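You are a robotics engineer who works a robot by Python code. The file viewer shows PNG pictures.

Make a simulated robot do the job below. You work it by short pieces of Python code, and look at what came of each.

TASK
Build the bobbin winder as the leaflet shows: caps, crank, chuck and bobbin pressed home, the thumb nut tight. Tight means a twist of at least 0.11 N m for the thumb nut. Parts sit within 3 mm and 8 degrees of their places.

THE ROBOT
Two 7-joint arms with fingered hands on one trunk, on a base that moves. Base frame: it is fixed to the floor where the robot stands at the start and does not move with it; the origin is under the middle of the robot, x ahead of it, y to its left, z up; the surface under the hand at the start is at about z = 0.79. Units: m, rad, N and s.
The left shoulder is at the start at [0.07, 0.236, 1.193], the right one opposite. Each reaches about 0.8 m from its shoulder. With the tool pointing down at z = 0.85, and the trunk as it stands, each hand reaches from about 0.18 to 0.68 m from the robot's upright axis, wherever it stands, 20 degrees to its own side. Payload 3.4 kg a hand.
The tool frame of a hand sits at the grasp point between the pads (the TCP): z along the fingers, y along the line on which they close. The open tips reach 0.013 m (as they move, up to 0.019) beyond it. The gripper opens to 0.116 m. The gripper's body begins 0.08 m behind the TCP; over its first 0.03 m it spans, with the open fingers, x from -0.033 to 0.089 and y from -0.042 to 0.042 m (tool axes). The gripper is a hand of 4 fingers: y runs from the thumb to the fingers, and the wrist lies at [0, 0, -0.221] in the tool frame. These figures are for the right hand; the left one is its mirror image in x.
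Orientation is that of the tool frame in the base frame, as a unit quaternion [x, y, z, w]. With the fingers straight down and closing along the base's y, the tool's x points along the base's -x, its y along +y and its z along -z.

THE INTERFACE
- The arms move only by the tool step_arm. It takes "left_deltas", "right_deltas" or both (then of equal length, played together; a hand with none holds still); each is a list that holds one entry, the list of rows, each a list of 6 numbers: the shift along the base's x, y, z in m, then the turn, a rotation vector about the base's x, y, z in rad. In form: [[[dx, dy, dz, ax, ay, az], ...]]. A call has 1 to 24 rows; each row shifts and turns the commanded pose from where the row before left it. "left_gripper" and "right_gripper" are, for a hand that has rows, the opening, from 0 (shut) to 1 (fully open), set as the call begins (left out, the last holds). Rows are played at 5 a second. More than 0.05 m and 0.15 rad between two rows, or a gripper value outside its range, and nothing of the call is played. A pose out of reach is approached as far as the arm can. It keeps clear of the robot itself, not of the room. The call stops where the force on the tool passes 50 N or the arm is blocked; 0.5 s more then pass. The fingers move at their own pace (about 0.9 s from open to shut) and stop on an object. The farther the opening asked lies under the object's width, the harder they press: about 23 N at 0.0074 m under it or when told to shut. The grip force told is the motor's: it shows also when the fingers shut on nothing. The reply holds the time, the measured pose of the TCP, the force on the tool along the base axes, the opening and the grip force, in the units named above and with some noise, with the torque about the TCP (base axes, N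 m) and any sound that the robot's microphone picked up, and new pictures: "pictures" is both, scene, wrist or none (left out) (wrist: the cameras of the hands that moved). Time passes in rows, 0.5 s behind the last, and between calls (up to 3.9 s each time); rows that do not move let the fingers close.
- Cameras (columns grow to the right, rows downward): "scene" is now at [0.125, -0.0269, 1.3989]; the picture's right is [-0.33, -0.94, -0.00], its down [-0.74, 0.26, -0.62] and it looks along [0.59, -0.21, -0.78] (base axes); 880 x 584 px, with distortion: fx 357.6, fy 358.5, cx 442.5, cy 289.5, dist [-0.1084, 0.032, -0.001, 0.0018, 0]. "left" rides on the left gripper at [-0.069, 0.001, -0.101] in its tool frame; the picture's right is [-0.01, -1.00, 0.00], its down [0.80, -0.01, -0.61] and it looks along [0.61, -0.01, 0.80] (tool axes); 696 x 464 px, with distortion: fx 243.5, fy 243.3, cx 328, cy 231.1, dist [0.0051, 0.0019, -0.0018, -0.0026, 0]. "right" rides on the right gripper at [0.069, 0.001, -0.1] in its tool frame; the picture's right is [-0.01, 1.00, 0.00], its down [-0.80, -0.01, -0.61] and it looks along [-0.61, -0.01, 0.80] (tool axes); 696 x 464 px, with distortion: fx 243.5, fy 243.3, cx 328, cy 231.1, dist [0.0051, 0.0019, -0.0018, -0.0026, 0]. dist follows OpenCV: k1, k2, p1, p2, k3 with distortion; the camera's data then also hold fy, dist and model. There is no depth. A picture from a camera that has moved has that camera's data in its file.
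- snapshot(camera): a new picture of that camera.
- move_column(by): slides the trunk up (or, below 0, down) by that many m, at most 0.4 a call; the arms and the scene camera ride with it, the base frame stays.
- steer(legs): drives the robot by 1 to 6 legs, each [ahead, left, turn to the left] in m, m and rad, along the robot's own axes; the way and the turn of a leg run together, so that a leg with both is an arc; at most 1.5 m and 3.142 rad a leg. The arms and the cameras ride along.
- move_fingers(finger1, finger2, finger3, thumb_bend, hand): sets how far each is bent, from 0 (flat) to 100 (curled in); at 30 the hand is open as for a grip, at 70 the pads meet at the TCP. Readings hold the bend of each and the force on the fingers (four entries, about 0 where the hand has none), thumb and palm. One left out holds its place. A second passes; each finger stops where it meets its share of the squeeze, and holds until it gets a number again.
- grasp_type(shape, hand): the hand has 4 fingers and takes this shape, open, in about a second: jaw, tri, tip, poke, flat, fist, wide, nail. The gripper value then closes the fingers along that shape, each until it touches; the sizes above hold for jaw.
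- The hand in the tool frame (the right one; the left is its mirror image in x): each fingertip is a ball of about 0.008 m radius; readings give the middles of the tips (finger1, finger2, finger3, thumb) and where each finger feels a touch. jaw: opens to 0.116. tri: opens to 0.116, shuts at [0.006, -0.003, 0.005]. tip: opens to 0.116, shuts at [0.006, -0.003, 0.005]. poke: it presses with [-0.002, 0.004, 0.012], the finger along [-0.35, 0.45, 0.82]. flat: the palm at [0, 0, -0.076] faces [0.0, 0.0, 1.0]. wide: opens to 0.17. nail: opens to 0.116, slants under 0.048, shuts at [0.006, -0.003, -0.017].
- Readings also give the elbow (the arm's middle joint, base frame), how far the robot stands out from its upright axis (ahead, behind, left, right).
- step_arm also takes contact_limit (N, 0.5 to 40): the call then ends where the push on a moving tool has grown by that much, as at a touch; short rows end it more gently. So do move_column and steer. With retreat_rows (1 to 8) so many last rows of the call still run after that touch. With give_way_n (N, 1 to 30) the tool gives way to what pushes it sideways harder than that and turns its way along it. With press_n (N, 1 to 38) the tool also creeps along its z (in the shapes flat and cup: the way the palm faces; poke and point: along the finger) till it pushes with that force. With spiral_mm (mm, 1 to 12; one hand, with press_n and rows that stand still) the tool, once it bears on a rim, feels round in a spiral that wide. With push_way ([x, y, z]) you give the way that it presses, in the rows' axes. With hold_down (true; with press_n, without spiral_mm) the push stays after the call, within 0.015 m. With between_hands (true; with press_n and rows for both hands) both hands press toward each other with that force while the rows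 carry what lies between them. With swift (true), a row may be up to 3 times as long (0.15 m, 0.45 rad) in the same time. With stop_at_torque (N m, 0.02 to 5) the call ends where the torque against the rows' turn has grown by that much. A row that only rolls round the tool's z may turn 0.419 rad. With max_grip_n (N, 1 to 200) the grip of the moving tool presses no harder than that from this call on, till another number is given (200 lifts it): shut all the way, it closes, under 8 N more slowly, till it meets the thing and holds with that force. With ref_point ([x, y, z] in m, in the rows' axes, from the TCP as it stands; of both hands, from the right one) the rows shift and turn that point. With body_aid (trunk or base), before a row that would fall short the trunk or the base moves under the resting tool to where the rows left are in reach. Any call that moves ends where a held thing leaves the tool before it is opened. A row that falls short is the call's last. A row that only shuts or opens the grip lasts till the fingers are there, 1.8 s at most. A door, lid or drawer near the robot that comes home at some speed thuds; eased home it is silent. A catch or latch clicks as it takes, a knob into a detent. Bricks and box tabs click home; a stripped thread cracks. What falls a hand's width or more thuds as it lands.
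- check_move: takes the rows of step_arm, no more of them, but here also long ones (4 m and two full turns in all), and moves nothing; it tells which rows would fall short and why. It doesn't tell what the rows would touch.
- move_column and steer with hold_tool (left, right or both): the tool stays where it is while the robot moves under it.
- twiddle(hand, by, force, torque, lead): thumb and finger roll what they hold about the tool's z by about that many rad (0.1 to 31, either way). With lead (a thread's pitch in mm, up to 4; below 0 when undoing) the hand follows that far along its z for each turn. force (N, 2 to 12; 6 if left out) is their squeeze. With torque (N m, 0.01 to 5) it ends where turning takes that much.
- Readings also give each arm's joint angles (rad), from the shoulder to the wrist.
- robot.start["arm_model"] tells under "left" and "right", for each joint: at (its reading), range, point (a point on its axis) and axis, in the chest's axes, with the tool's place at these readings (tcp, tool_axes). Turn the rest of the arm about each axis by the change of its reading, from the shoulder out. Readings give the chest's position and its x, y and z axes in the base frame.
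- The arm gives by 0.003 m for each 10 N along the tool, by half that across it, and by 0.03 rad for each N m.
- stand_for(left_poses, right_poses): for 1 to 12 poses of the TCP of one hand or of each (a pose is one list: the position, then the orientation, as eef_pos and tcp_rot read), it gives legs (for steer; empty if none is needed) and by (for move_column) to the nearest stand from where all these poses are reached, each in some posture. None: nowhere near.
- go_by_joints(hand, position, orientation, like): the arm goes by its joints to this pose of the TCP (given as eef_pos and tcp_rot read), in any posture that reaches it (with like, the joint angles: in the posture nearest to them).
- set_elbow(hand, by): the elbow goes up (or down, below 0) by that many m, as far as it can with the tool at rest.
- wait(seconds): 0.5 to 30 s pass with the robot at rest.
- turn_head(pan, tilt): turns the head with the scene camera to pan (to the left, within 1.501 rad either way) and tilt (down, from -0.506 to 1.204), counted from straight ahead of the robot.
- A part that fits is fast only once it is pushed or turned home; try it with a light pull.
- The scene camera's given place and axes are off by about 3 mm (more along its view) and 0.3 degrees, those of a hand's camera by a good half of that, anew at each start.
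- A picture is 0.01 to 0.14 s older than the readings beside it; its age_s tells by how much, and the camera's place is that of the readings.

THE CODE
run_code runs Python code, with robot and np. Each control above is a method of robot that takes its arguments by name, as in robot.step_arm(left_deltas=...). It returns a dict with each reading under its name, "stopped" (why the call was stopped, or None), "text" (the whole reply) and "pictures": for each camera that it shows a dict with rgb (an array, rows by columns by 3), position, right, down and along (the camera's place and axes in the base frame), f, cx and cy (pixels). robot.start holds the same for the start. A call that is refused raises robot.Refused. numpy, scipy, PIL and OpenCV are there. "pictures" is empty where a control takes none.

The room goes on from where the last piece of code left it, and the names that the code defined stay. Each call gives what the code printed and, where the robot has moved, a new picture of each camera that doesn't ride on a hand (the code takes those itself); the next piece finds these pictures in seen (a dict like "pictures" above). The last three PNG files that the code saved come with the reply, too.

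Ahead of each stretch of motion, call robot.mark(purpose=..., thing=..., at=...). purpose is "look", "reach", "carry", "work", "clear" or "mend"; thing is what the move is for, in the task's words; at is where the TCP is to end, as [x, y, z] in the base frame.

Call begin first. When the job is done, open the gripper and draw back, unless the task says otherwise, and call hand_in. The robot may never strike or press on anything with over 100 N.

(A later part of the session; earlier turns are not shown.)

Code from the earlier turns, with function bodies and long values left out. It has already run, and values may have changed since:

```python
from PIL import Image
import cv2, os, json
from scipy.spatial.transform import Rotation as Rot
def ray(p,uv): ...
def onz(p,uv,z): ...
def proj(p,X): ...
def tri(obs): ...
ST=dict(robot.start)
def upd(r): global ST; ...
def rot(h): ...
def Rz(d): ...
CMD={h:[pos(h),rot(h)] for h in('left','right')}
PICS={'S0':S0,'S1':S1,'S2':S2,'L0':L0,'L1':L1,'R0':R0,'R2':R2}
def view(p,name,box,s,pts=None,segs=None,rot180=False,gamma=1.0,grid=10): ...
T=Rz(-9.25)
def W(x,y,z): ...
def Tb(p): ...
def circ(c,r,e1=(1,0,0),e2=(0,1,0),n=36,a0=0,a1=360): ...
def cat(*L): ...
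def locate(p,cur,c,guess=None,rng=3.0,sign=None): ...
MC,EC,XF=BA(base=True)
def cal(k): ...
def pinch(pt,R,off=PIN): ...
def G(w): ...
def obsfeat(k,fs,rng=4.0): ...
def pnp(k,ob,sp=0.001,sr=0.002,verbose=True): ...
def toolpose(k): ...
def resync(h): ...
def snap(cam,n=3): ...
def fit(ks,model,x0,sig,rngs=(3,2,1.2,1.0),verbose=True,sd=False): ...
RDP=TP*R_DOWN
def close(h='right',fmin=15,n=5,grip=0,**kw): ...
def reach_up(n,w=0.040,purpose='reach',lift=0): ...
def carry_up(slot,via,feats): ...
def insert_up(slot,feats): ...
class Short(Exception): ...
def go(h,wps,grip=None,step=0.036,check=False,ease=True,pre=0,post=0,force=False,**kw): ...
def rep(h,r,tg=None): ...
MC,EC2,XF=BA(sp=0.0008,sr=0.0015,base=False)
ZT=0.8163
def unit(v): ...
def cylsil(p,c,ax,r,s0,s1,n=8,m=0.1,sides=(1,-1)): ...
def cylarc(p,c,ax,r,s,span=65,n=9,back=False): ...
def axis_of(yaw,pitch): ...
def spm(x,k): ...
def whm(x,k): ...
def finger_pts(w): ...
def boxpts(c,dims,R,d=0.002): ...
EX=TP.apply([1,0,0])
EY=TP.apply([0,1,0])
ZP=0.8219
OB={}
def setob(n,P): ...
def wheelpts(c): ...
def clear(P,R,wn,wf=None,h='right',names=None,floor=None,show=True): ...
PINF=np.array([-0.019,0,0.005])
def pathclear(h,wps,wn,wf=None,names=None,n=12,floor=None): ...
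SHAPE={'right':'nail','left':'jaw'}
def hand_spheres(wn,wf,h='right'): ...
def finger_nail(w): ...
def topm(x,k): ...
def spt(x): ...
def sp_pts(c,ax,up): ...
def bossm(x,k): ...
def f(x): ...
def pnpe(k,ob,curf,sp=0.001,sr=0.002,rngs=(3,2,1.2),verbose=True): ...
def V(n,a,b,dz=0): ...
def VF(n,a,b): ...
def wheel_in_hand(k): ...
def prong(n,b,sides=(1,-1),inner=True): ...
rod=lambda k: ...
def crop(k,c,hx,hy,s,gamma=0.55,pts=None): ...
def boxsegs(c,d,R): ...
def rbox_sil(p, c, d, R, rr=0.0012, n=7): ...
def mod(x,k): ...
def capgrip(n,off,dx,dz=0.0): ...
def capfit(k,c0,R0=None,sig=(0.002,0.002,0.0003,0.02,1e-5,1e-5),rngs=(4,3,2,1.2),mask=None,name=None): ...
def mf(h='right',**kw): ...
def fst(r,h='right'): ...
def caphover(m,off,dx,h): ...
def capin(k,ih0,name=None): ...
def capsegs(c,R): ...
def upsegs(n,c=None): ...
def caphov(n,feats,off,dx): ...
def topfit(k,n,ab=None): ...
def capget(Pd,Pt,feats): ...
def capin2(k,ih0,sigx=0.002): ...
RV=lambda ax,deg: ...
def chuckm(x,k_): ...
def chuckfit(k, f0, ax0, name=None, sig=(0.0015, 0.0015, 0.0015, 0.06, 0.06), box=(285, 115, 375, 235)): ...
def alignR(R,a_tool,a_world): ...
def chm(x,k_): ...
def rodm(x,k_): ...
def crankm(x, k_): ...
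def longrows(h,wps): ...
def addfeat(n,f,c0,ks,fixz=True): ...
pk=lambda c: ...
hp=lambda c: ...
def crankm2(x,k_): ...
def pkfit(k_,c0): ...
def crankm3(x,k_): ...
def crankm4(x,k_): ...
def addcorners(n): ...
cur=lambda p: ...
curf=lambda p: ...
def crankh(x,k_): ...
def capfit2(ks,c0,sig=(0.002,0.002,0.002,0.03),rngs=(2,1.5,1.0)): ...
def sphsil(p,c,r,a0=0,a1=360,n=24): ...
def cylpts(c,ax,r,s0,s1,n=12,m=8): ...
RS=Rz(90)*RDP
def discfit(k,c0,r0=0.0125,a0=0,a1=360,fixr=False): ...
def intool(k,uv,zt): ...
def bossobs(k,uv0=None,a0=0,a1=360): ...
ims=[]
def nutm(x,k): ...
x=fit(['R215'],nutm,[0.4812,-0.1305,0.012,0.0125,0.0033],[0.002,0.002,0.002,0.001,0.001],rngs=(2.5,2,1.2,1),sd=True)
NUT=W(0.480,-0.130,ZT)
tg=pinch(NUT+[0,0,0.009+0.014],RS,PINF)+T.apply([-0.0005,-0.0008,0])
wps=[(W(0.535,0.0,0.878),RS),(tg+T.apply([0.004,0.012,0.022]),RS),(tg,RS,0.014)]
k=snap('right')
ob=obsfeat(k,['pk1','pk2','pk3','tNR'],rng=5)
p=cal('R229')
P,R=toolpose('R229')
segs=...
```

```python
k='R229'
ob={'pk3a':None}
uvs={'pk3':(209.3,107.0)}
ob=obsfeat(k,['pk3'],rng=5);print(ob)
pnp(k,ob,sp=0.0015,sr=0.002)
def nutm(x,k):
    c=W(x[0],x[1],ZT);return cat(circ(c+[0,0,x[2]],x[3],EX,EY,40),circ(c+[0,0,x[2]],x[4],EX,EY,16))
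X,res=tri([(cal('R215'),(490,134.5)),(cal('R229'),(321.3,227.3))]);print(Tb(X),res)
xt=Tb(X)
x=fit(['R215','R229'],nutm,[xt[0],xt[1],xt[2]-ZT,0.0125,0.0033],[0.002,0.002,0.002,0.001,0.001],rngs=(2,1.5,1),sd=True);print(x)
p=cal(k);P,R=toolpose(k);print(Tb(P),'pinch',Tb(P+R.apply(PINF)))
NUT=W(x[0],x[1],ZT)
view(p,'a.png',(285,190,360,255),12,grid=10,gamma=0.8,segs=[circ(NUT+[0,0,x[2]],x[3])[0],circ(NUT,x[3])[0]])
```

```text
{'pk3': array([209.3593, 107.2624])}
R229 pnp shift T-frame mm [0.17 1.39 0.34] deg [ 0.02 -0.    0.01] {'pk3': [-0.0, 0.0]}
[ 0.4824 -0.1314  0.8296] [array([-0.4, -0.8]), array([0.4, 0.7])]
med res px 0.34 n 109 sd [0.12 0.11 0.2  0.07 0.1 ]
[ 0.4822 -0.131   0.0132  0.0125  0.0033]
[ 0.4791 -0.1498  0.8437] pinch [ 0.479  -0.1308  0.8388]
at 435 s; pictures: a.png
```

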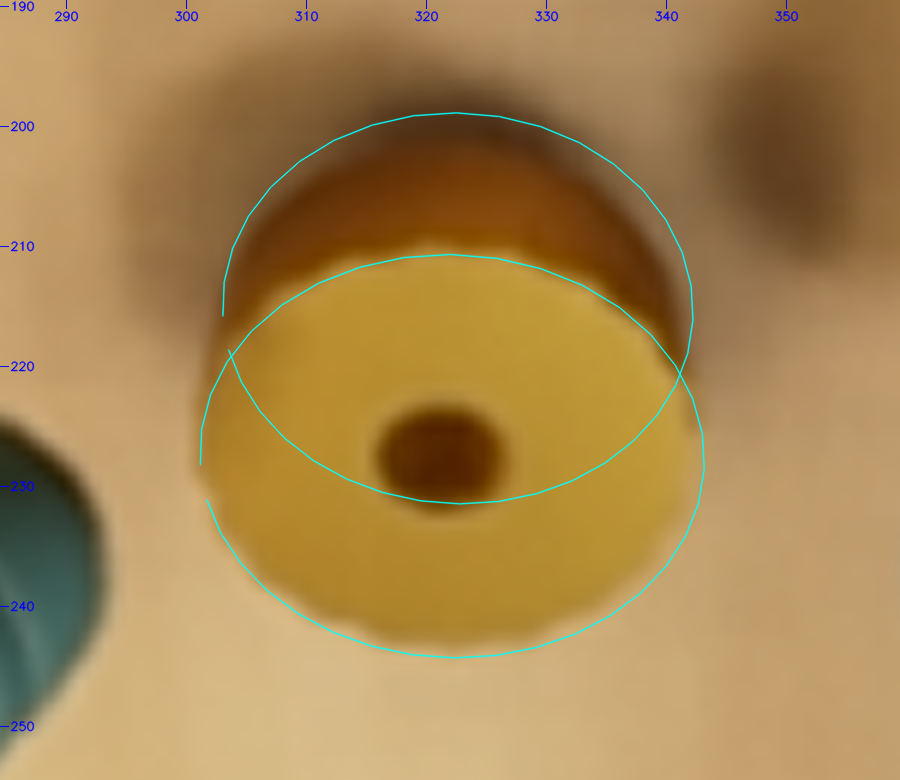

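```python
NUT=onz(p,(321.4,227.2),ZT+0.0125);print(Tb(NUT))
c0,Rc=CMD['right']
d=(NUT*[1,1,0]+[0,0,ZT+0.0098])-(P+R.apply(PINF));print(Tb(d))
r=go('right',[(c0+d+[0,0,0.006],Rc,0.004),(c0+d,Rc,0.003)],ease=False,post=1,contact_limit=2)
k=snap('right')
view(PICS[k],'a.png',(260,160,400,290),7,grid=10,gamma=0.8)
fst(r)
p=cal(k);print(k,intool(k,(327,243),0.005-0.0027))
```

```text
[ 0.4827 -0.1314  0.8288]
[ 0.0036 -0.0006 -0.0127]
[436.6] r cmd=[ 0.4832 -0.1504  0.8316] read-cmd=[-0.8  1.9 -0.9] cam-cmd=[0.  1.6 1. ] rot=[ 0.2 -0.2 -0.3] F'=[-0.4 -0.5  0.3] Tq'=[-0.05 -0.03  0.04] w=0.0385 ff=[0.0, 0.0, 0.0, 0.0, 0.0, 0.1] stop=None
[436.6] tip w=0.0385 gf=0.0 bend=[57.0, 57.0, 57.0, 56.0] ff=[0.0, 0.0, 0.0, 0.0, 0.0, 0.1] F'=[-0.4 -0.5  0.3] tips=[[19.2, 26.4, 4.6], [-18.4, 26.7, 4.2], [-19.5, -27.2, 4.5], [19.2, -26.3, 4.2]] touch=None
R230 [-0.0201 -0.0002  0.0023]
at 437 s; pictures: scene, a.png
```

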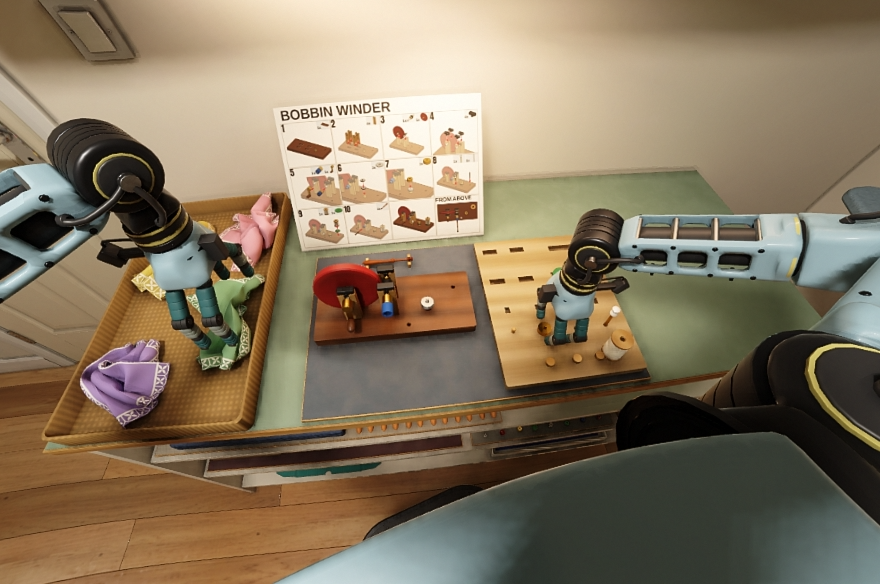

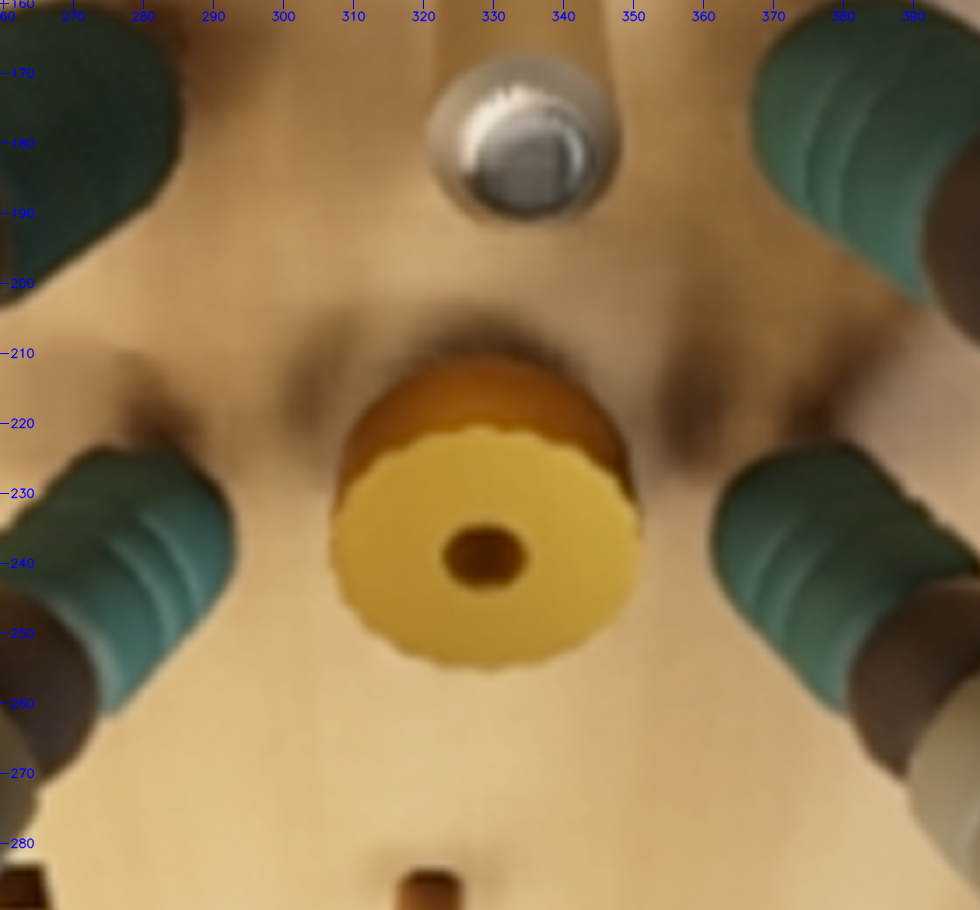

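```python
c0,Rc=CMD['right']
r=go('right',[(c0+T.apply([-0.001,-0.0003,-0.002]),Rc,0.001)],ease=False,contact_limit=2);fst(r)
ok=close('right',fmin=5,n=4,grip=G(0.012),max_grip_n=8);fst(ST)
ka=snap('right')
ff=ST['right_finger forces']
if min(ff[1],ff[2])>4:
    c0,Rc=CMD['right']
    robot.mark(purpose='carry',thing='thumb nut',at=pinch(W(0.5545,0.077,0.856),Rz(135)*RDP,PINF).tolist())
    r=go('right',[(c0+[0,0,0.016],Rc,0.008)],ease=False);fst(r)
k=snap('right');print(ka,k)
Image.fromarray(np.hstack([view(PICS[q],None,(280,190,380,280),7,grid=10,gamma=0.8) for q in(ka,k)])).save('a.png')
```

```text
[437.8] r cmd=[ 0.4822 -0.1507  0.8296] read-cmd=[-1.2  1.6  0.2] cam-cmd=[ 1.4  2.3 -1.1] rot=[ 0.2 -0.2 -0.2] F'=[ 0.  -0.1 -0.1] Tq'=[-0.01  0.06 -0.01] w=0.0385 ff=[0.0, 0.0, 0.1, 0.1, 0.1, 0.1] stop=None
[437.8] tip w=0.0385 gf=0.1 bend=[57.0, 57.0, 57.0, 56.0] ff=[0.0, 0.0, 0.1, 0.1, 0.1, 0.1] F'=[ 0.  -0.1 -0.1] tips=[[19.2, 26.4, 4.6], [-18.4, 26.7, 4.2], [-19.5, -27.2, 4.5], [19.2, -26.3, 4.2]] touch=None
[443.5] r cmd=[ 0.4822 -0.1507  0.8296] read-cmd=[-1.1  1.6  0.1] cam-cmd=[ 1.6  2.2 -1.3] rot=[ 0.2 -0.2 -0.2] F'=[-0.5  0.  -0.4] Tq'=[-0.01  0.02 -0.02] w=0.0196 ff=[0.0, 6.1, 6.1, 0.0, 0.0, 0.0] stop=None
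[443.5] tip w=0.0196 gf=8.0 bend=[72.0, 64.0, 64.0, 65.0] ff=[0.0, 6.1, 6.1, 0.0, 0.0, 0.0] F'=[-0.5  0.  -0.4] tips=[[19.0, 7.2, 0.9], [-18.8, 18.1, 4.4], [-18.8, -17.6, 3.5], [19.6, -10.8, 1.8]] touch=[None, [-0.0204, 0.0116, 0.0033], [-0.017, -0.0117, 0.004], None]
[447.1] r cmd=[ 0.4822 -0.1507  0.8456] read-cmd=[-0.9  1.7 -0.4] cam-cmd=[1.  0.7 0.1] rot=[ 0.2 -0.2 -0.2] F'=[ 0.4  0.2 -0.7] Tq'=[-0.02 -0.02  0.02] w=0.0196 ff=[0.1, 6.0, 6.1, 0.1, 0.0, 0.1] stop=None
[447.1] tip w=0.0196 gf=7.7 bend=[72.0, 64.0, 64.0, 65.0] ff=[0.1, 6.0, 6.1, 0.1, 0.0, 0.1] F'=[ 0.4  0.2 -0.7] tips=[[19.0, 7.2, 0.9], [-18.8, 18.1, 4.4], [-18.8, -17.6, 3.5], [19.6, -10.8, 1.8]] touch=[None, [-0.02, 0.0124, 0.0042], [-0.017, -0.0118, 0.0036], None]
R231 R232
at 449 s; pictures: scene, a.png
```

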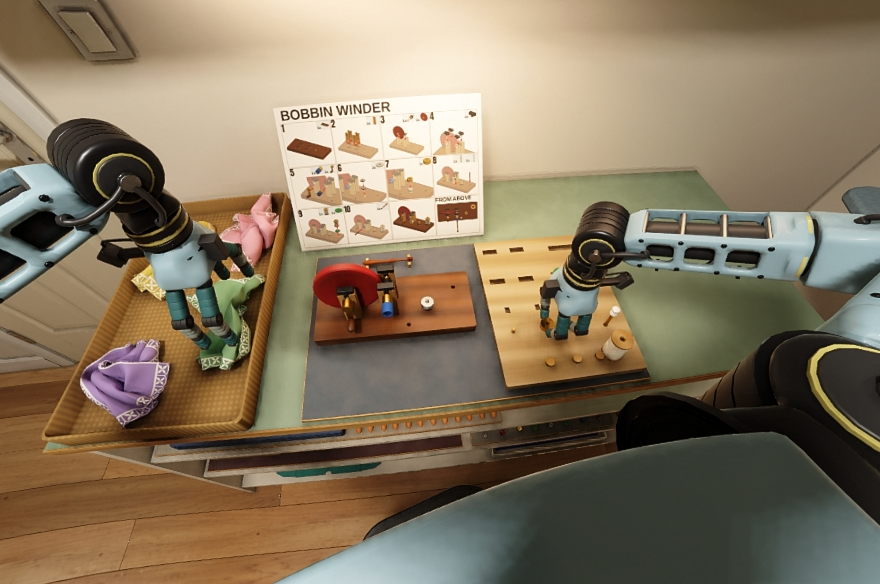

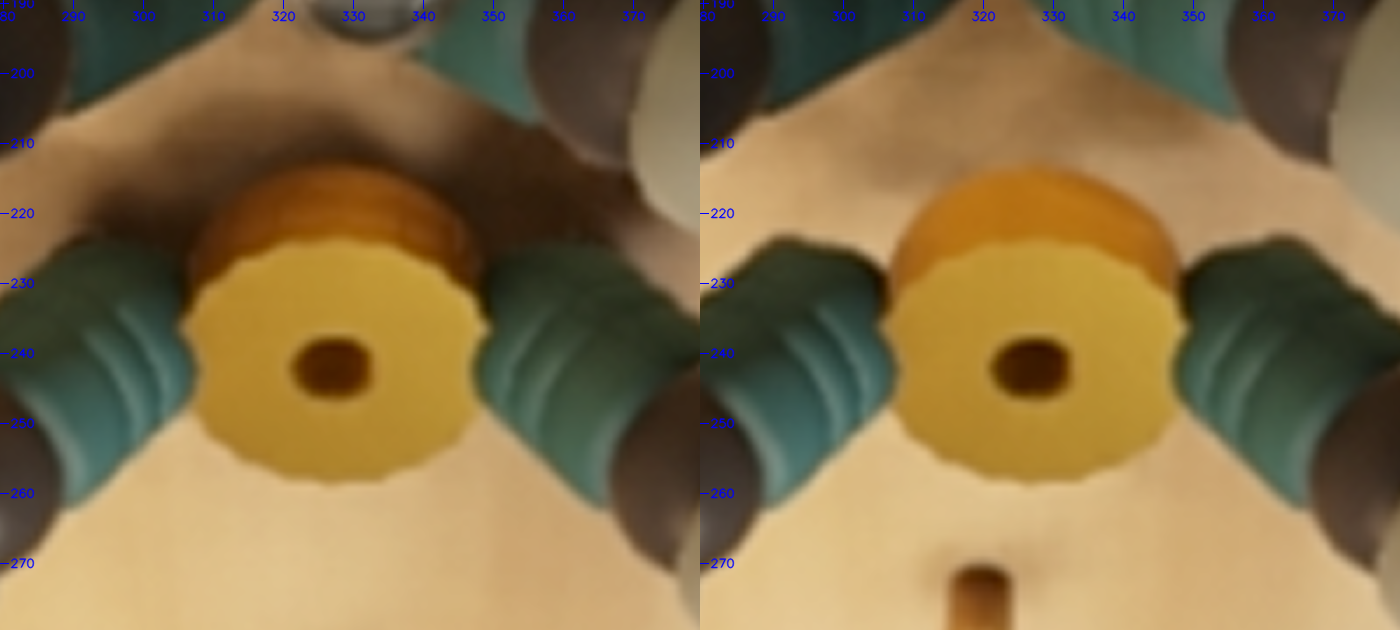

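```python
IHN=intool('R232',(326.9,242.2),0.0006);print(IHN)
INB=IHN+[0,0,0.0125]
R135=Rz(135)*RDP
STUD=W(0.5545,0.077,0.8505)
OB.pop('nut',None)
c0,Rc=CMD['right']
tgt=pinch(STUD+[0,0,0.0045],R135,INB)+T.apply([-0.0005,-0.001,0.0005])
wps=[(c0+T.apply([0.012,0.05,0.018]),Rz(95)*RDP),(tgt+T.apply([0,-0.035,0.004]),Rz(130)*RDP),(tgt,R135,0.016)]
print(pathclear('right',wps,0.0,0.02))
r=go('right',wps,post=1);fst(r)
k=snap('right',2);print(k)
ob=obsfeat(k,['hS'],rng=5);pnp(k,ob,sp=0.0015,sr=0.002)
p=cal(k);P,R=toolpose(k);print(Tb(P),np.degrees(Tb((R*R135.inv()).as_rotvec())),'nut bottom',Tb(P+R.apply(INB)))
view(p,'a.png',(275,175,385,285),9,grid=10,gamma=0.8,segs=[circ(W(0.5545,0.077,0.8418),0.0125)[0],circ(W(0.5545,0.077,0.8338),0.0125)[0],circ(W(0.5545,0.077,ZP),0.0078)[0]])
view(p,'b.png',(0,0,696,464),1.5,grid=50,gamma=0.9,pts=[XF['hS'],XF['hG']])
```

```text
[-0.0181 -0.0002  0.0006]
{'pin': 14.7, 'stud': 9.4, 'disc2': 14.3, 'mFR': 12.3, 'cap4': 11.9}
[454.9] r cmd=[0.5667 0.0631 0.8686] read-cmd=[-2.   1.6 -1.7] cam-cmd=[-0.3  0.2 -0.4] rot=[-0.   0.1 -0.1] F'=[ 0.8  0.2 -0.4] Tq'=[ 0.01  0.02 -0.01] w=0.0196 ff=[0.0, 6.0, 6.0, 0.0, 0.1, 0.1] stop=None
[454.9] tip w=0.0196 gf=8.0 bend=[72.0, 64.0, 64.0, 65.0] ff=[0.0, 6.0, 6.0, 0.0, 0.1, 0.1] F'=[ 0.8  0.2 -0.4] tips=[[19.0, 7.2, 0.9], [-18.4, 17.2, 4.3], [-18.8, -17.6, 3.5], [19.6, -10.8, 1.8]] touch=[None, [-0.0206, 0.0123, 0.004], [-0.0175, -0.0125, 0.0033], None]
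R233
R233 pnp shift T-frame mm [-1.45 -0.07  0.14] deg [-0.    0.02  0.  ] {'hS': [0.0, 0.0]}
[0.5649 0.0633 0.8683] [-0.0337  0.1271 -0.0918] nut bottom [0.5522 0.0762 0.8552]
at 457 s; pictures: scene, a.png, b.png
```

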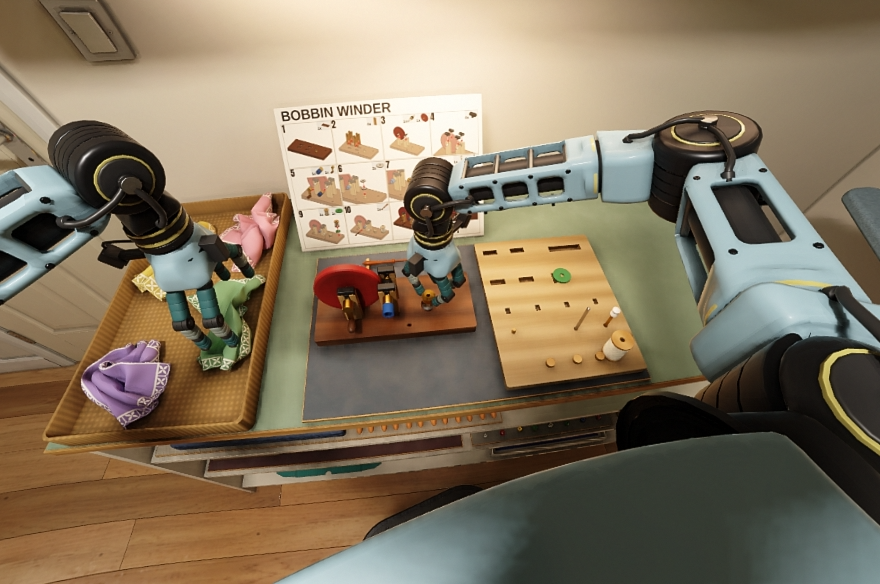

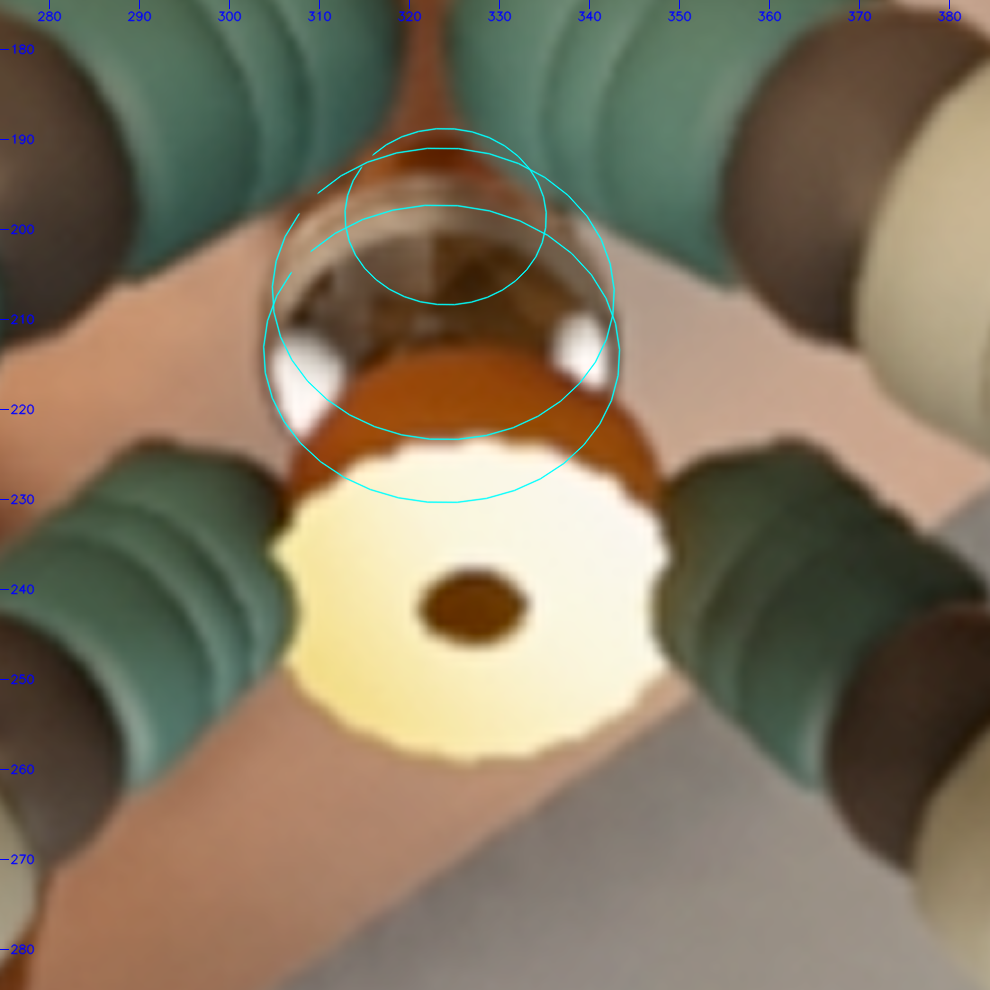

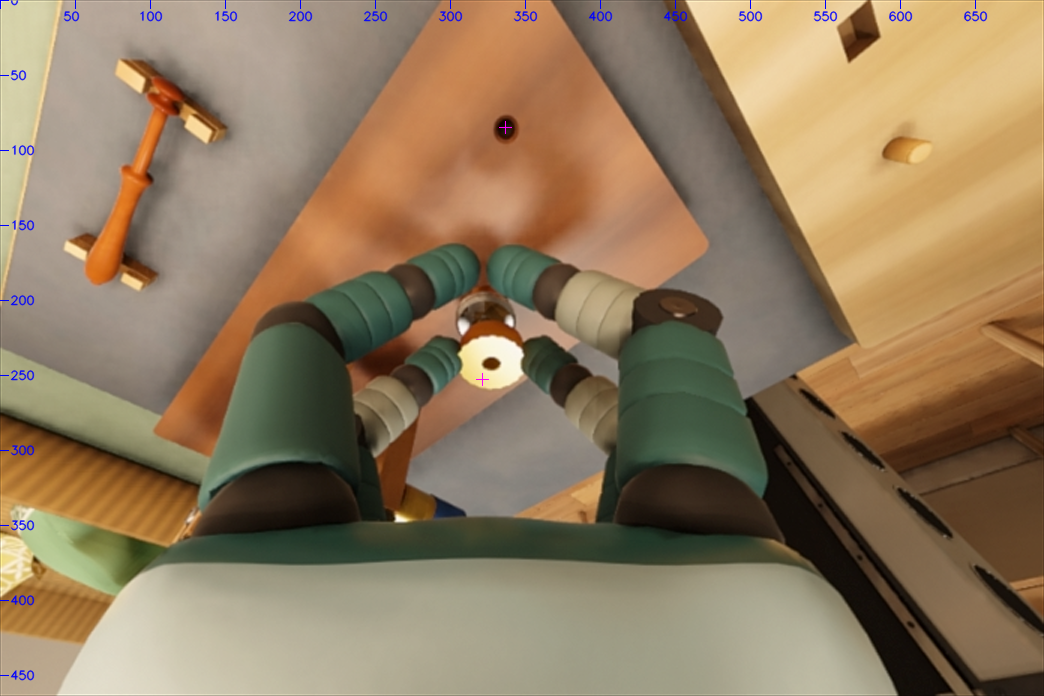

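```python
k0='R228';pnp(k0,obsfeat(k0,['hS'],rng=5),sp=0.0015,sr=0.002);p0=cal(k0)
hc=onz(p0,(326.2,227),0.8418);ne=onz(p0,(326.2,211.3),0.8418);fe=onz(p0,(326.2,241),0.8418);nb=onz(p0,(326.2,204.3),0.8338)
print('hole',Tb(hc),'near edge',Tb(ne-hc),'far',Tb(fe-hc),'near bottom',Tb(nb-hc),'stud top',Tb(onz(p0,(326.2,233),0.8505)))
p=cal('R233');vd=R135.apply([-1,0,0])
ne2=onz(p,(323.1,200.7),0.8418);nb2=onz(p,(323.1,194),0.8338)
print('now: centre from top edge',Tb(ne2+vd*np.linalg.norm(ne-hc)),'from bottom edge',Tb(nb2+vd*np.linalg.norm((nb-hc)[:2])))
print('hole in hand',intool('R233',(327.2,242.1),0.0006))
ks=snap('scene',3);c=proj(PICS[ks],STUD)[0]
view(PICS[ks],'a.png',(c[0]-30,c[1]-30,c[0]+30,c[1]+30),14,grid=10,gamma=0.8)
```

```text
R228 pnp shift T-frame mm [-1.18  0.42 -0.27] deg [0.01 0.02 0.01] {'hS': [0.0, 0.0]}
hole [0.5545 0.0782 0.8418] near edge [-0.0001 -0.0116  0.    ] far [0.0001 0.0114 0.    ] near bottom [-0.     -0.0116 -0.008 ] stud top [0.5544 0.0761 0.8505]
now: centre from top edge [0.5535 0.0781 0.8418] from bottom edge [0.5538 0.078  0.8338]
hole in hand [-0.018  -0.0001  0.0006]
at 460 s; pictures: a.png
```

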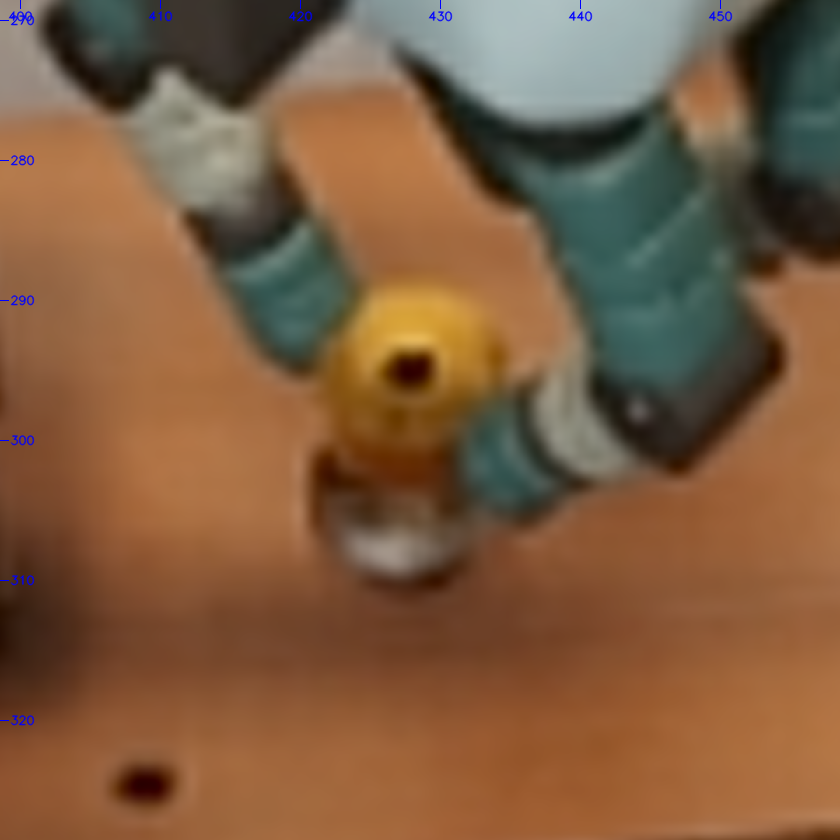

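```python
ps=cal(ks)
o=obsfeat(ks,['hS','hG'],rng=3);print(o,{n:proj(ps,XF[n])[0] for n in o})
pnp(ks,o,sp=0.002,sr=0.004);ps=cal(ks)
P,R=toolpose('R233');top=P+R.apply([-0.0185,-0.0001,0.0006])
print(Tb(top),proj(ps,top)[0])
view(ps,'a.png',(410,280,445,315),26,grid=5,gamma=0.7,segs=[circ(top,0.0125)[0],circ(top,0.0033)[0],circ(W(0.5545,0.077,0.8435),0.0125)[0],circ(W(0.5545,0.077,0.8338),0.0125)[0]])
kl=snap('left',3);pl=cal(kl);c=proj(pl,STUD)[0];print(c)
view(pl,'b.png',(c[0]-30,c[1]-30,c[0]+30,c[1]+30),14,grid=10,gamma=0.8,segs=[circ(top,0.0125)[0],circ(W(0.5545,0.077,0.8435),0.0125)[0]])
```

```text
{'hS': array([453.2345, 288.481 ]), 'hG': array([408.9183, 324.6014])} {'hS': array([453.1366, 286.9212]), 'hG': array([409.6125, 324.8492])}
S234 pnp shift T-frame mm [-0.09 -0.38  0.07] deg [-0.12 -0.06  0.16] {'hS': [-0.3, -1.1], 'hG': [0.3, 0.6]}
[0.5519 0.0764 0.8677] [427.8256 295.4587]
[373.2405 306.2845]
at 463 s; pictures: a.png, b.png
```

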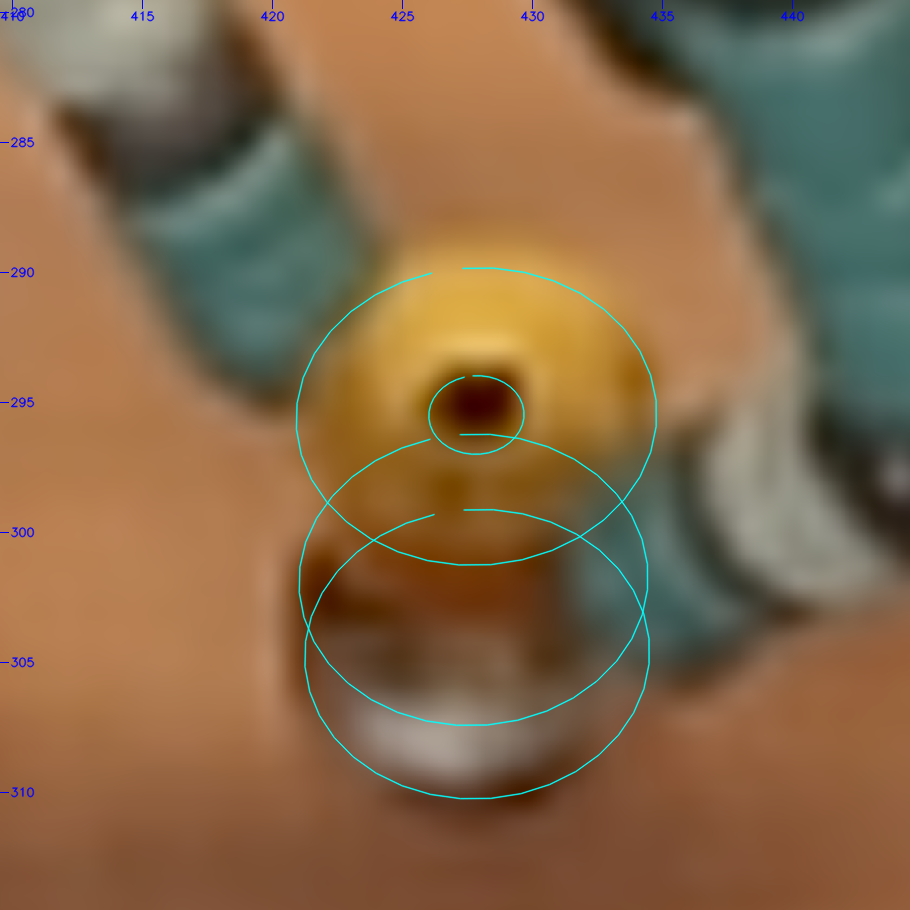

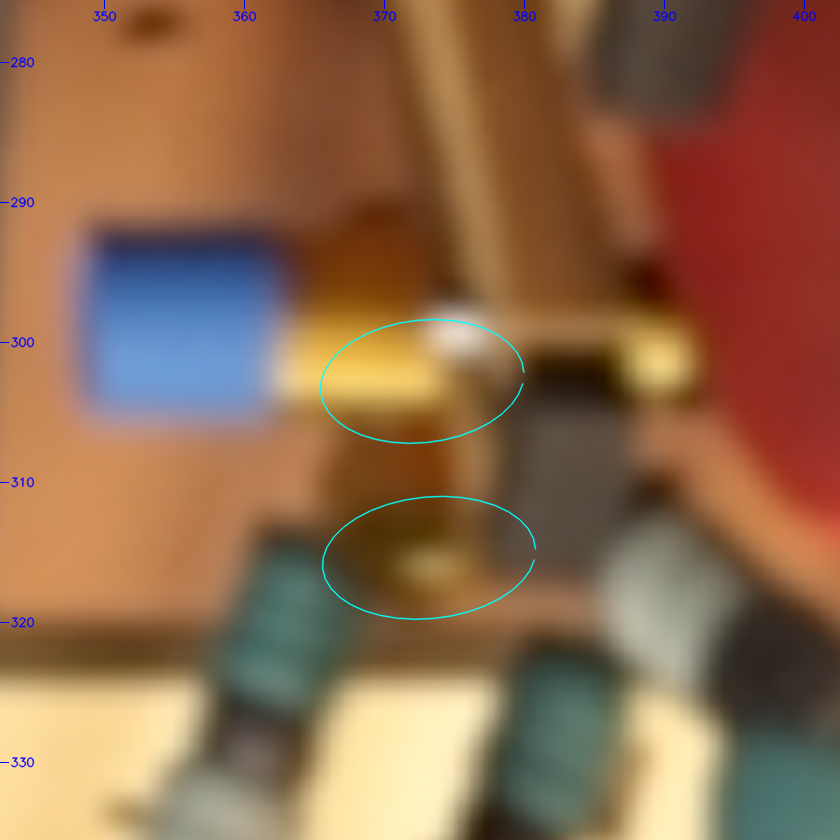

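```python
c0,Rc=CMD['right']
a=c0+T.apply([0.0024,0.0008,-0.0015])
r=go('right',[(a,Rc,0.002),(a+[0,0,-0.012],Rc,0.0015)],ease=False,post=1,contact_limit=2.5);fst(r);print(r['stopped'])
k=snap('right',2);print(k)
ob=obsfeat(k,['hS'],rng=5);pnp(k,ob,sp=0.0015,sr=0.002)
p=cal(k);P,R=toolpose(k);print(Tb(P),'nut bottom',Tb(P+R.apply([-0.0185,0,0.013])))
view(p,'a.png',(275,175,385,285),9,grid=10,gamma=0.8)
```

```text
[467.8] r cmd=[0.5691 0.0639 0.8551] read-cmd=[-1.2  1.8  3.1] cam-cmd=[-0.2  1.5  3.9] rot=[-0.   0.1 -0.1] F'=[-0.3 -1.6  1.1] Tq'=[-0.01 -0.    0.03] w=0.0195 ff=[0.0, 7.1, 6.2, 0.0, 0.0, 0.0] stop=stopped in row 11 (right hand): the force on the tool changed by as mu
[467.8] tip w=0.0195 gf=7.6 bend=[72.0, 63.0, 64.0, 65.0] ff=[0.0, 7.1, 6.2, 0.0, 0.0, 0.0] F'=[-0.3 -1.6  1.1] tips=[[19.0, 7.2, 0.9], [-18.9, 18.6, 4.9], [-18.6, -16.9, 3.6], [19.6, -10.8, 1.8]] touch=[None, [-0.0199, 0.0116, 0.0041], [-0.0176, -0.0108, 0.0037], None]
stopped in row 11 (right hand): the force on the tool changed by as much as was asked; the commanded pose now lies on the row's line, as far along as the tool got
R236
R236 pnp shift T-frame mm [-0.93 -0.37  0.1 ] deg [-0.01  0.01  0.  ] {'hS': [0.0, 0.0]}
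[0.5679 0.0651 0.8591] nut bottom [0.5548 0.0781 0.8461]
at 470 s; pictures: scene, a.png
```

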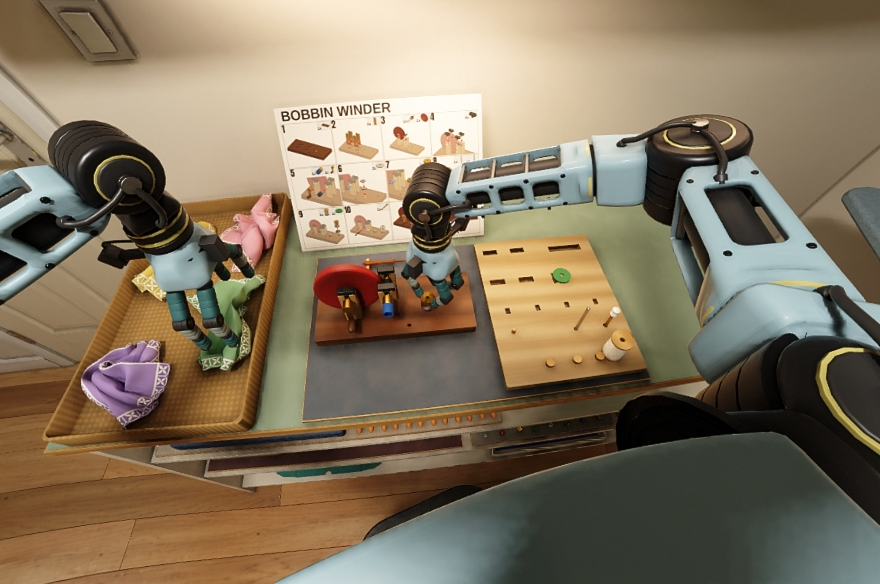

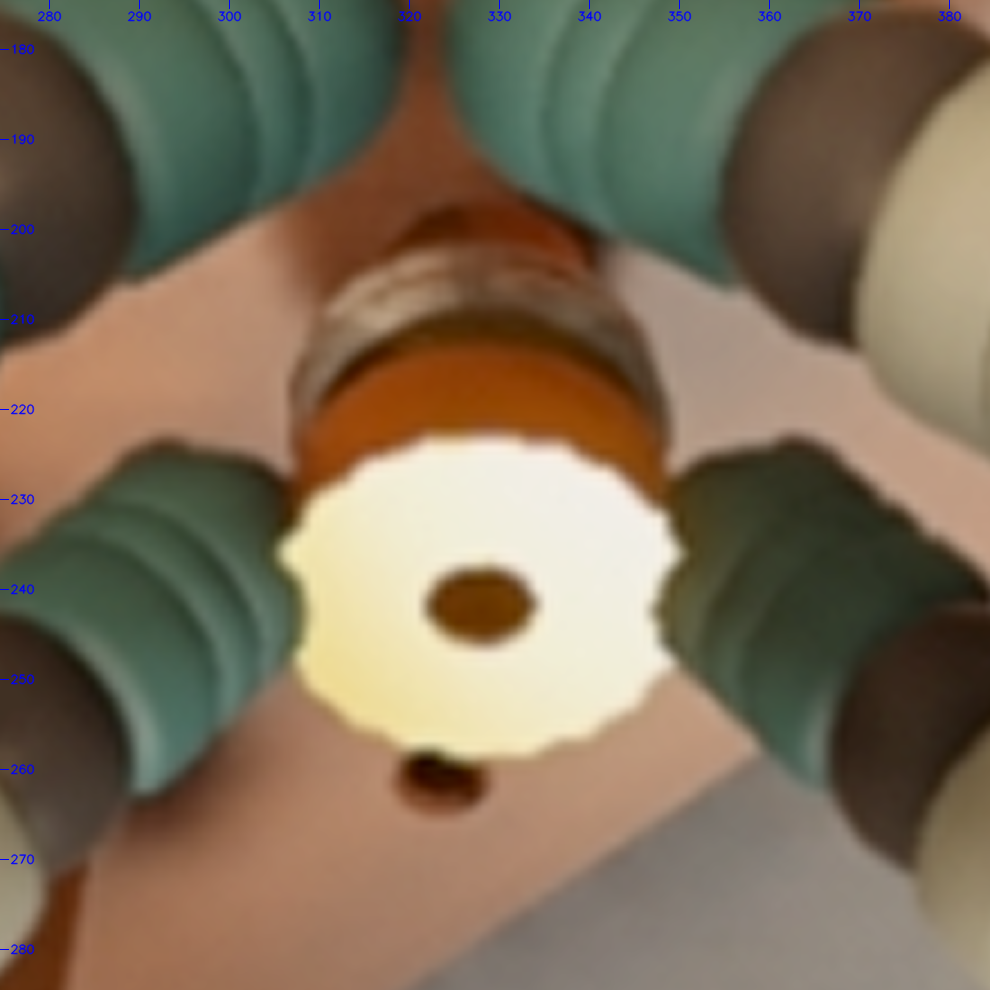

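```python
def axtq(r,off,R):
    # torque about the stud axis (base z) from the wrist reading
    lever=R.apply(off);F=np.array(r['right_ft_force']);Tq=np.array(r['right_torque'])
    return (Tq-np.cross(lever,F))[2]
NOFF=np.array([-0.0184,0.0002,0.005])
def stroke(deg,shift=(0,0,0),per=0.145,post=0,pre=0,grip=None,**kw):
    c0,Rc=CMD['right'];n=int(np.ceil(abs(np.radians(deg))/per));a=np.radians(deg)/n
    s=np.array(shift,float)
    rows=[[0.]*6]*pre+[[*map(float,s/n),0.,0.,float(a)] for i in range(n)]+[[0.]*6]*post
    ref=Rc.apply(NOFF)
    kw2=dict(kw)
    if grip is not None: kw2['right_gripper']=float(grip)
    r=upd(robot.step_arm(right_deltas=[rows],ref_point=ref.tolist(),**kw2))
    R1=Rot.from_rotvec([0,0,np.radians(deg)])*Rc;CMD['right']=[c0+ref+s-R1.apply(NOFF),R1]
    rep('right',r)
    if r['stopped'] or 'press_n' in kw: resync('right')
    yaw=np.degrees((rot('right')*RDP.inv()).as_rotvec()[2])
    print('   yaw',round(yaw,1),'axis torque',round(axtq(r,NOFF,rot('right')),3),r['stopped'])
    return r
robot.mark(purpose='work',thing='thumb nut',at=pinch(W(0.5545,0.077,0.854),Rz(32)*RDP,PINF).tolist())
r=stroke(-103,shift=T.apply([0,-0.0008,0]),grip=G(0.012),max_grip_n=12,press_n=2,stop_at_torque=0.15,post=2);fst(r)
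k=snap('right',2);print(k)
view(PICS[k],'a.png',(275,175,385,285),9,grid=10,gamma=0.8)
```

```text
[474.0] r cmd=[0.5397 0.0677 0.8586] read-cmd=[-0.2  0.1 -1.1] cam-cmd=[ 0.5 -0.1 -1.7] rot=[-0. -0.  0.] F'=[-1.8  0.5  2.4] Tq'=[ 0.05 -0.06  0.04] w=0.0174 ff=[0.0, 11.1, 9.5, 0.1, 0.0, 0.0] stop=None
   yaw 32.1 axis torque 0.014 None
[474.0] tip w=0.0174 gf=12.3 bend=[73.0, 63.0, 65.0, 66.0] ff=[0.0, 11.1, 9.5, 0.1, 0.0, 0.0] F'=[-1.8  0.5  2.4] tips=[[18.5, 3.7, -1.3], [-18.9, 18.6, 4.9], [-19.1, -16.2, 3.6], [19.0, -8.4, 0.6]] touch=[None, [-0.0186, 0.0128, 0.0034], [-0.0185, -0.0106, 0.0042], None]
R237
at 474 s; pictures: scene, a.png
```

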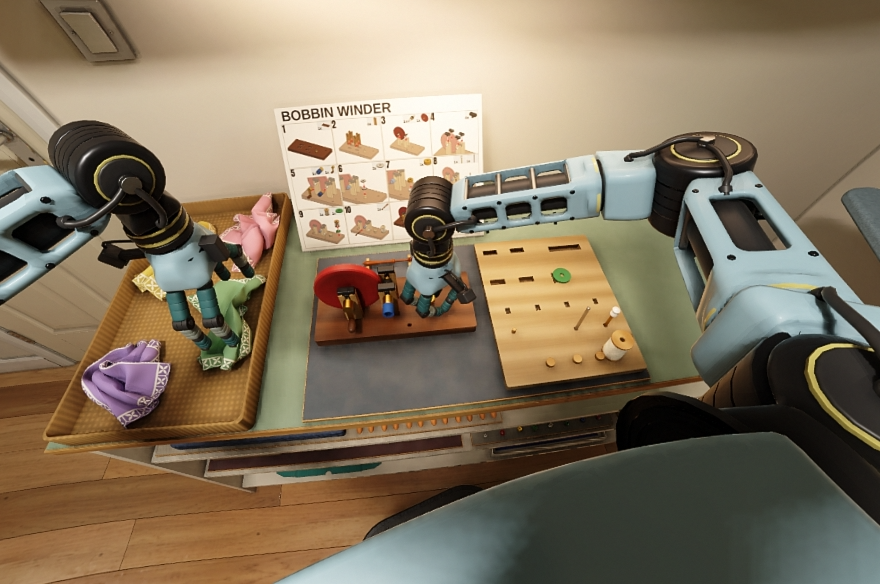

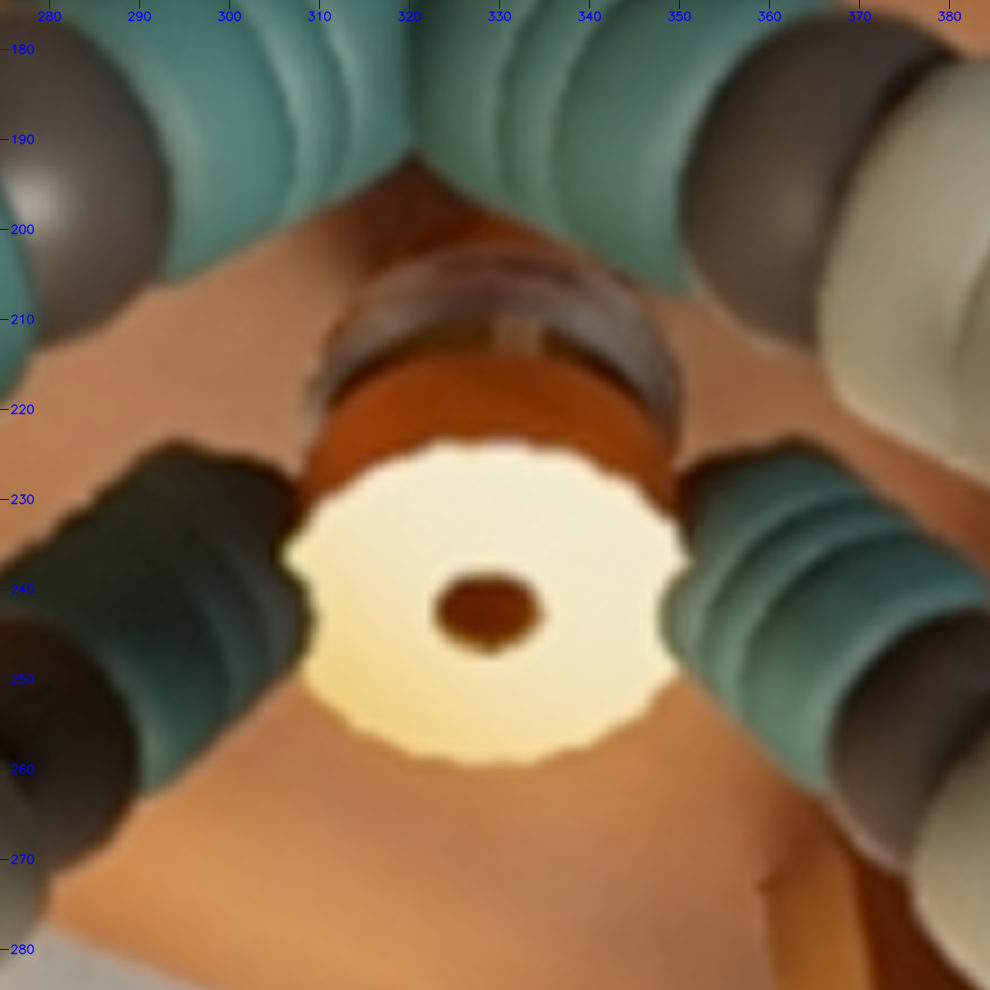

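```python
def nutpix(k):
    p=cal(k);P,R=toolpose(k);c=P+R.apply([-0.0184,0.0002,0.0006])
    uv,res,g=locate(p,circ(c,0.0033,EX,EY,20),c,rng=3)
    return uv
def nutz(k):
    # height of the nut's top from hS + known stud axis
    o=obsfeat(k,['hS'],rng=5)
    if 'hS' in o: pnp(k,o,sp=0.0015,sr=0.002,verbose=False)
    uv=nutpix(k);p=cal(k);o_,d=ray(p,uv);A=W(0.5545,0.077,0)
    t=((A-o_)[:2]@d[:2])/(d[:2]@d[:2]);return (o_+t*d)[2],uv
print(nutz('R236'))
def back(deg=103,dz=-0.0005,shift=(0,0,0)):
    robot.mark(purpose='work',thing='thumb nut',at=pinch(W(0.5545,0.077,0.853),Rz(135)*RDP,PINF).tolist())
    return stroke(deg,shift=np.array(shift)+[0,0,dz],per=0.3,pre=2,grip=G(0.034))
r=back(dz=-0.0012);fst(r)
k=snap('right',3);print(k,nutz(k))
view(PICS[k],'a.png',(275,175,385,285),9,grid=10,gamma=0.8)
```

```text
(np.float64(0.8583918017185566), array([327.9396, 241.8649]))
Traceback (most recent call last):
  File "code211", line 15, in <module>
    r=back(dz=-0.0012);fst(r)
  File "code211", line 14, in back
    return stroke(deg,shift=np.array(shift)+[0,0,dz],per=0.3,pre=2,grip=G(0.034))
  File "code210", line 13, in stroke
    r=upd(robot.step_arm(right_deltas=[rows],ref_point=ref.tolist(),**kw2))
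          ~~~~~~~~~~~~~~^^^^^^^^^^^^^^^^^^^^^^^^^^^^^^^^^^^^^^^^^^^^^^^^^^
Refused: row 3 steps farther than a row can; nothing moved
at 474 s; pictures: scene
```

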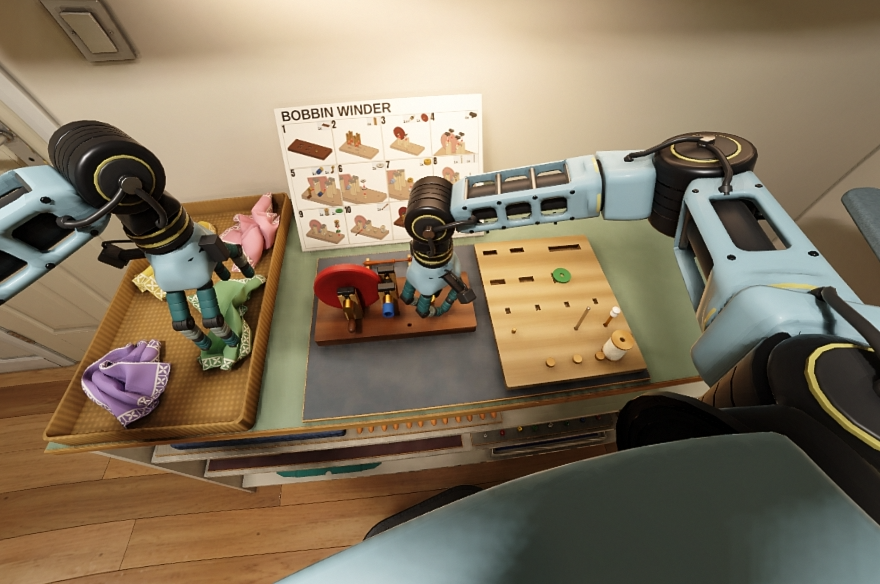

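```python
def back(deg=102,dz=-0.0005,shift=(0,0,0)):
    robot.mark(purpose='work',thing='thumb nut',at=pinch(W(0.5545,0.077,0.853),Rz(135)*RDP,PINF).tolist())
    return stroke(deg,shift=np.array(shift)+[0,0,dz],per=0.149,pre=2,grip=G(0.033))
r=back(dz=-0.0012);fst(r)
k=snap('right',3);print(k,nutz(k))
view(PICS[k],'a.png',(275,175,385,285),9,grid=10,gamma=0.8)
```

```text
[477.9] r cmd=[0.5683 0.0646 0.856 ] read-cmd=[ 0.3 -0.7 -0. ] cam-cmd=[ 0.6 -1.9 -0.6] rot=[-0.2 -0.2 -0.1] F'=[ 0.3 -0.9 -0.6] Tq'=[-0.02 -0.    0.  ] w=0.0326 ff=[0.0, 0.0, 0.0, 0.0, 0.0, 0.0] stop=None
   yaw 134.0 axis torque -0.007 None
[477.9] tip w=0.0326 gf=0.2 bend=[59.0, 59.0, 59.0, 59.0] ff=[0.0, 0.0, 0.0, 0.0, 0.0, 0.0] F'=[ 0.3 -0.9 -0.6] tips=[[18.7, 23.8, 3.9], [-19.2, 25.4, 5.1], [-19.6, -25.5, 5.7], [19.1, -23.7, 4.2]] touch=None
R238 (np.float64(0.8585998064192852), array([327.8417, 247.5691]))
at 478 s; pictures: scene, a.png
```

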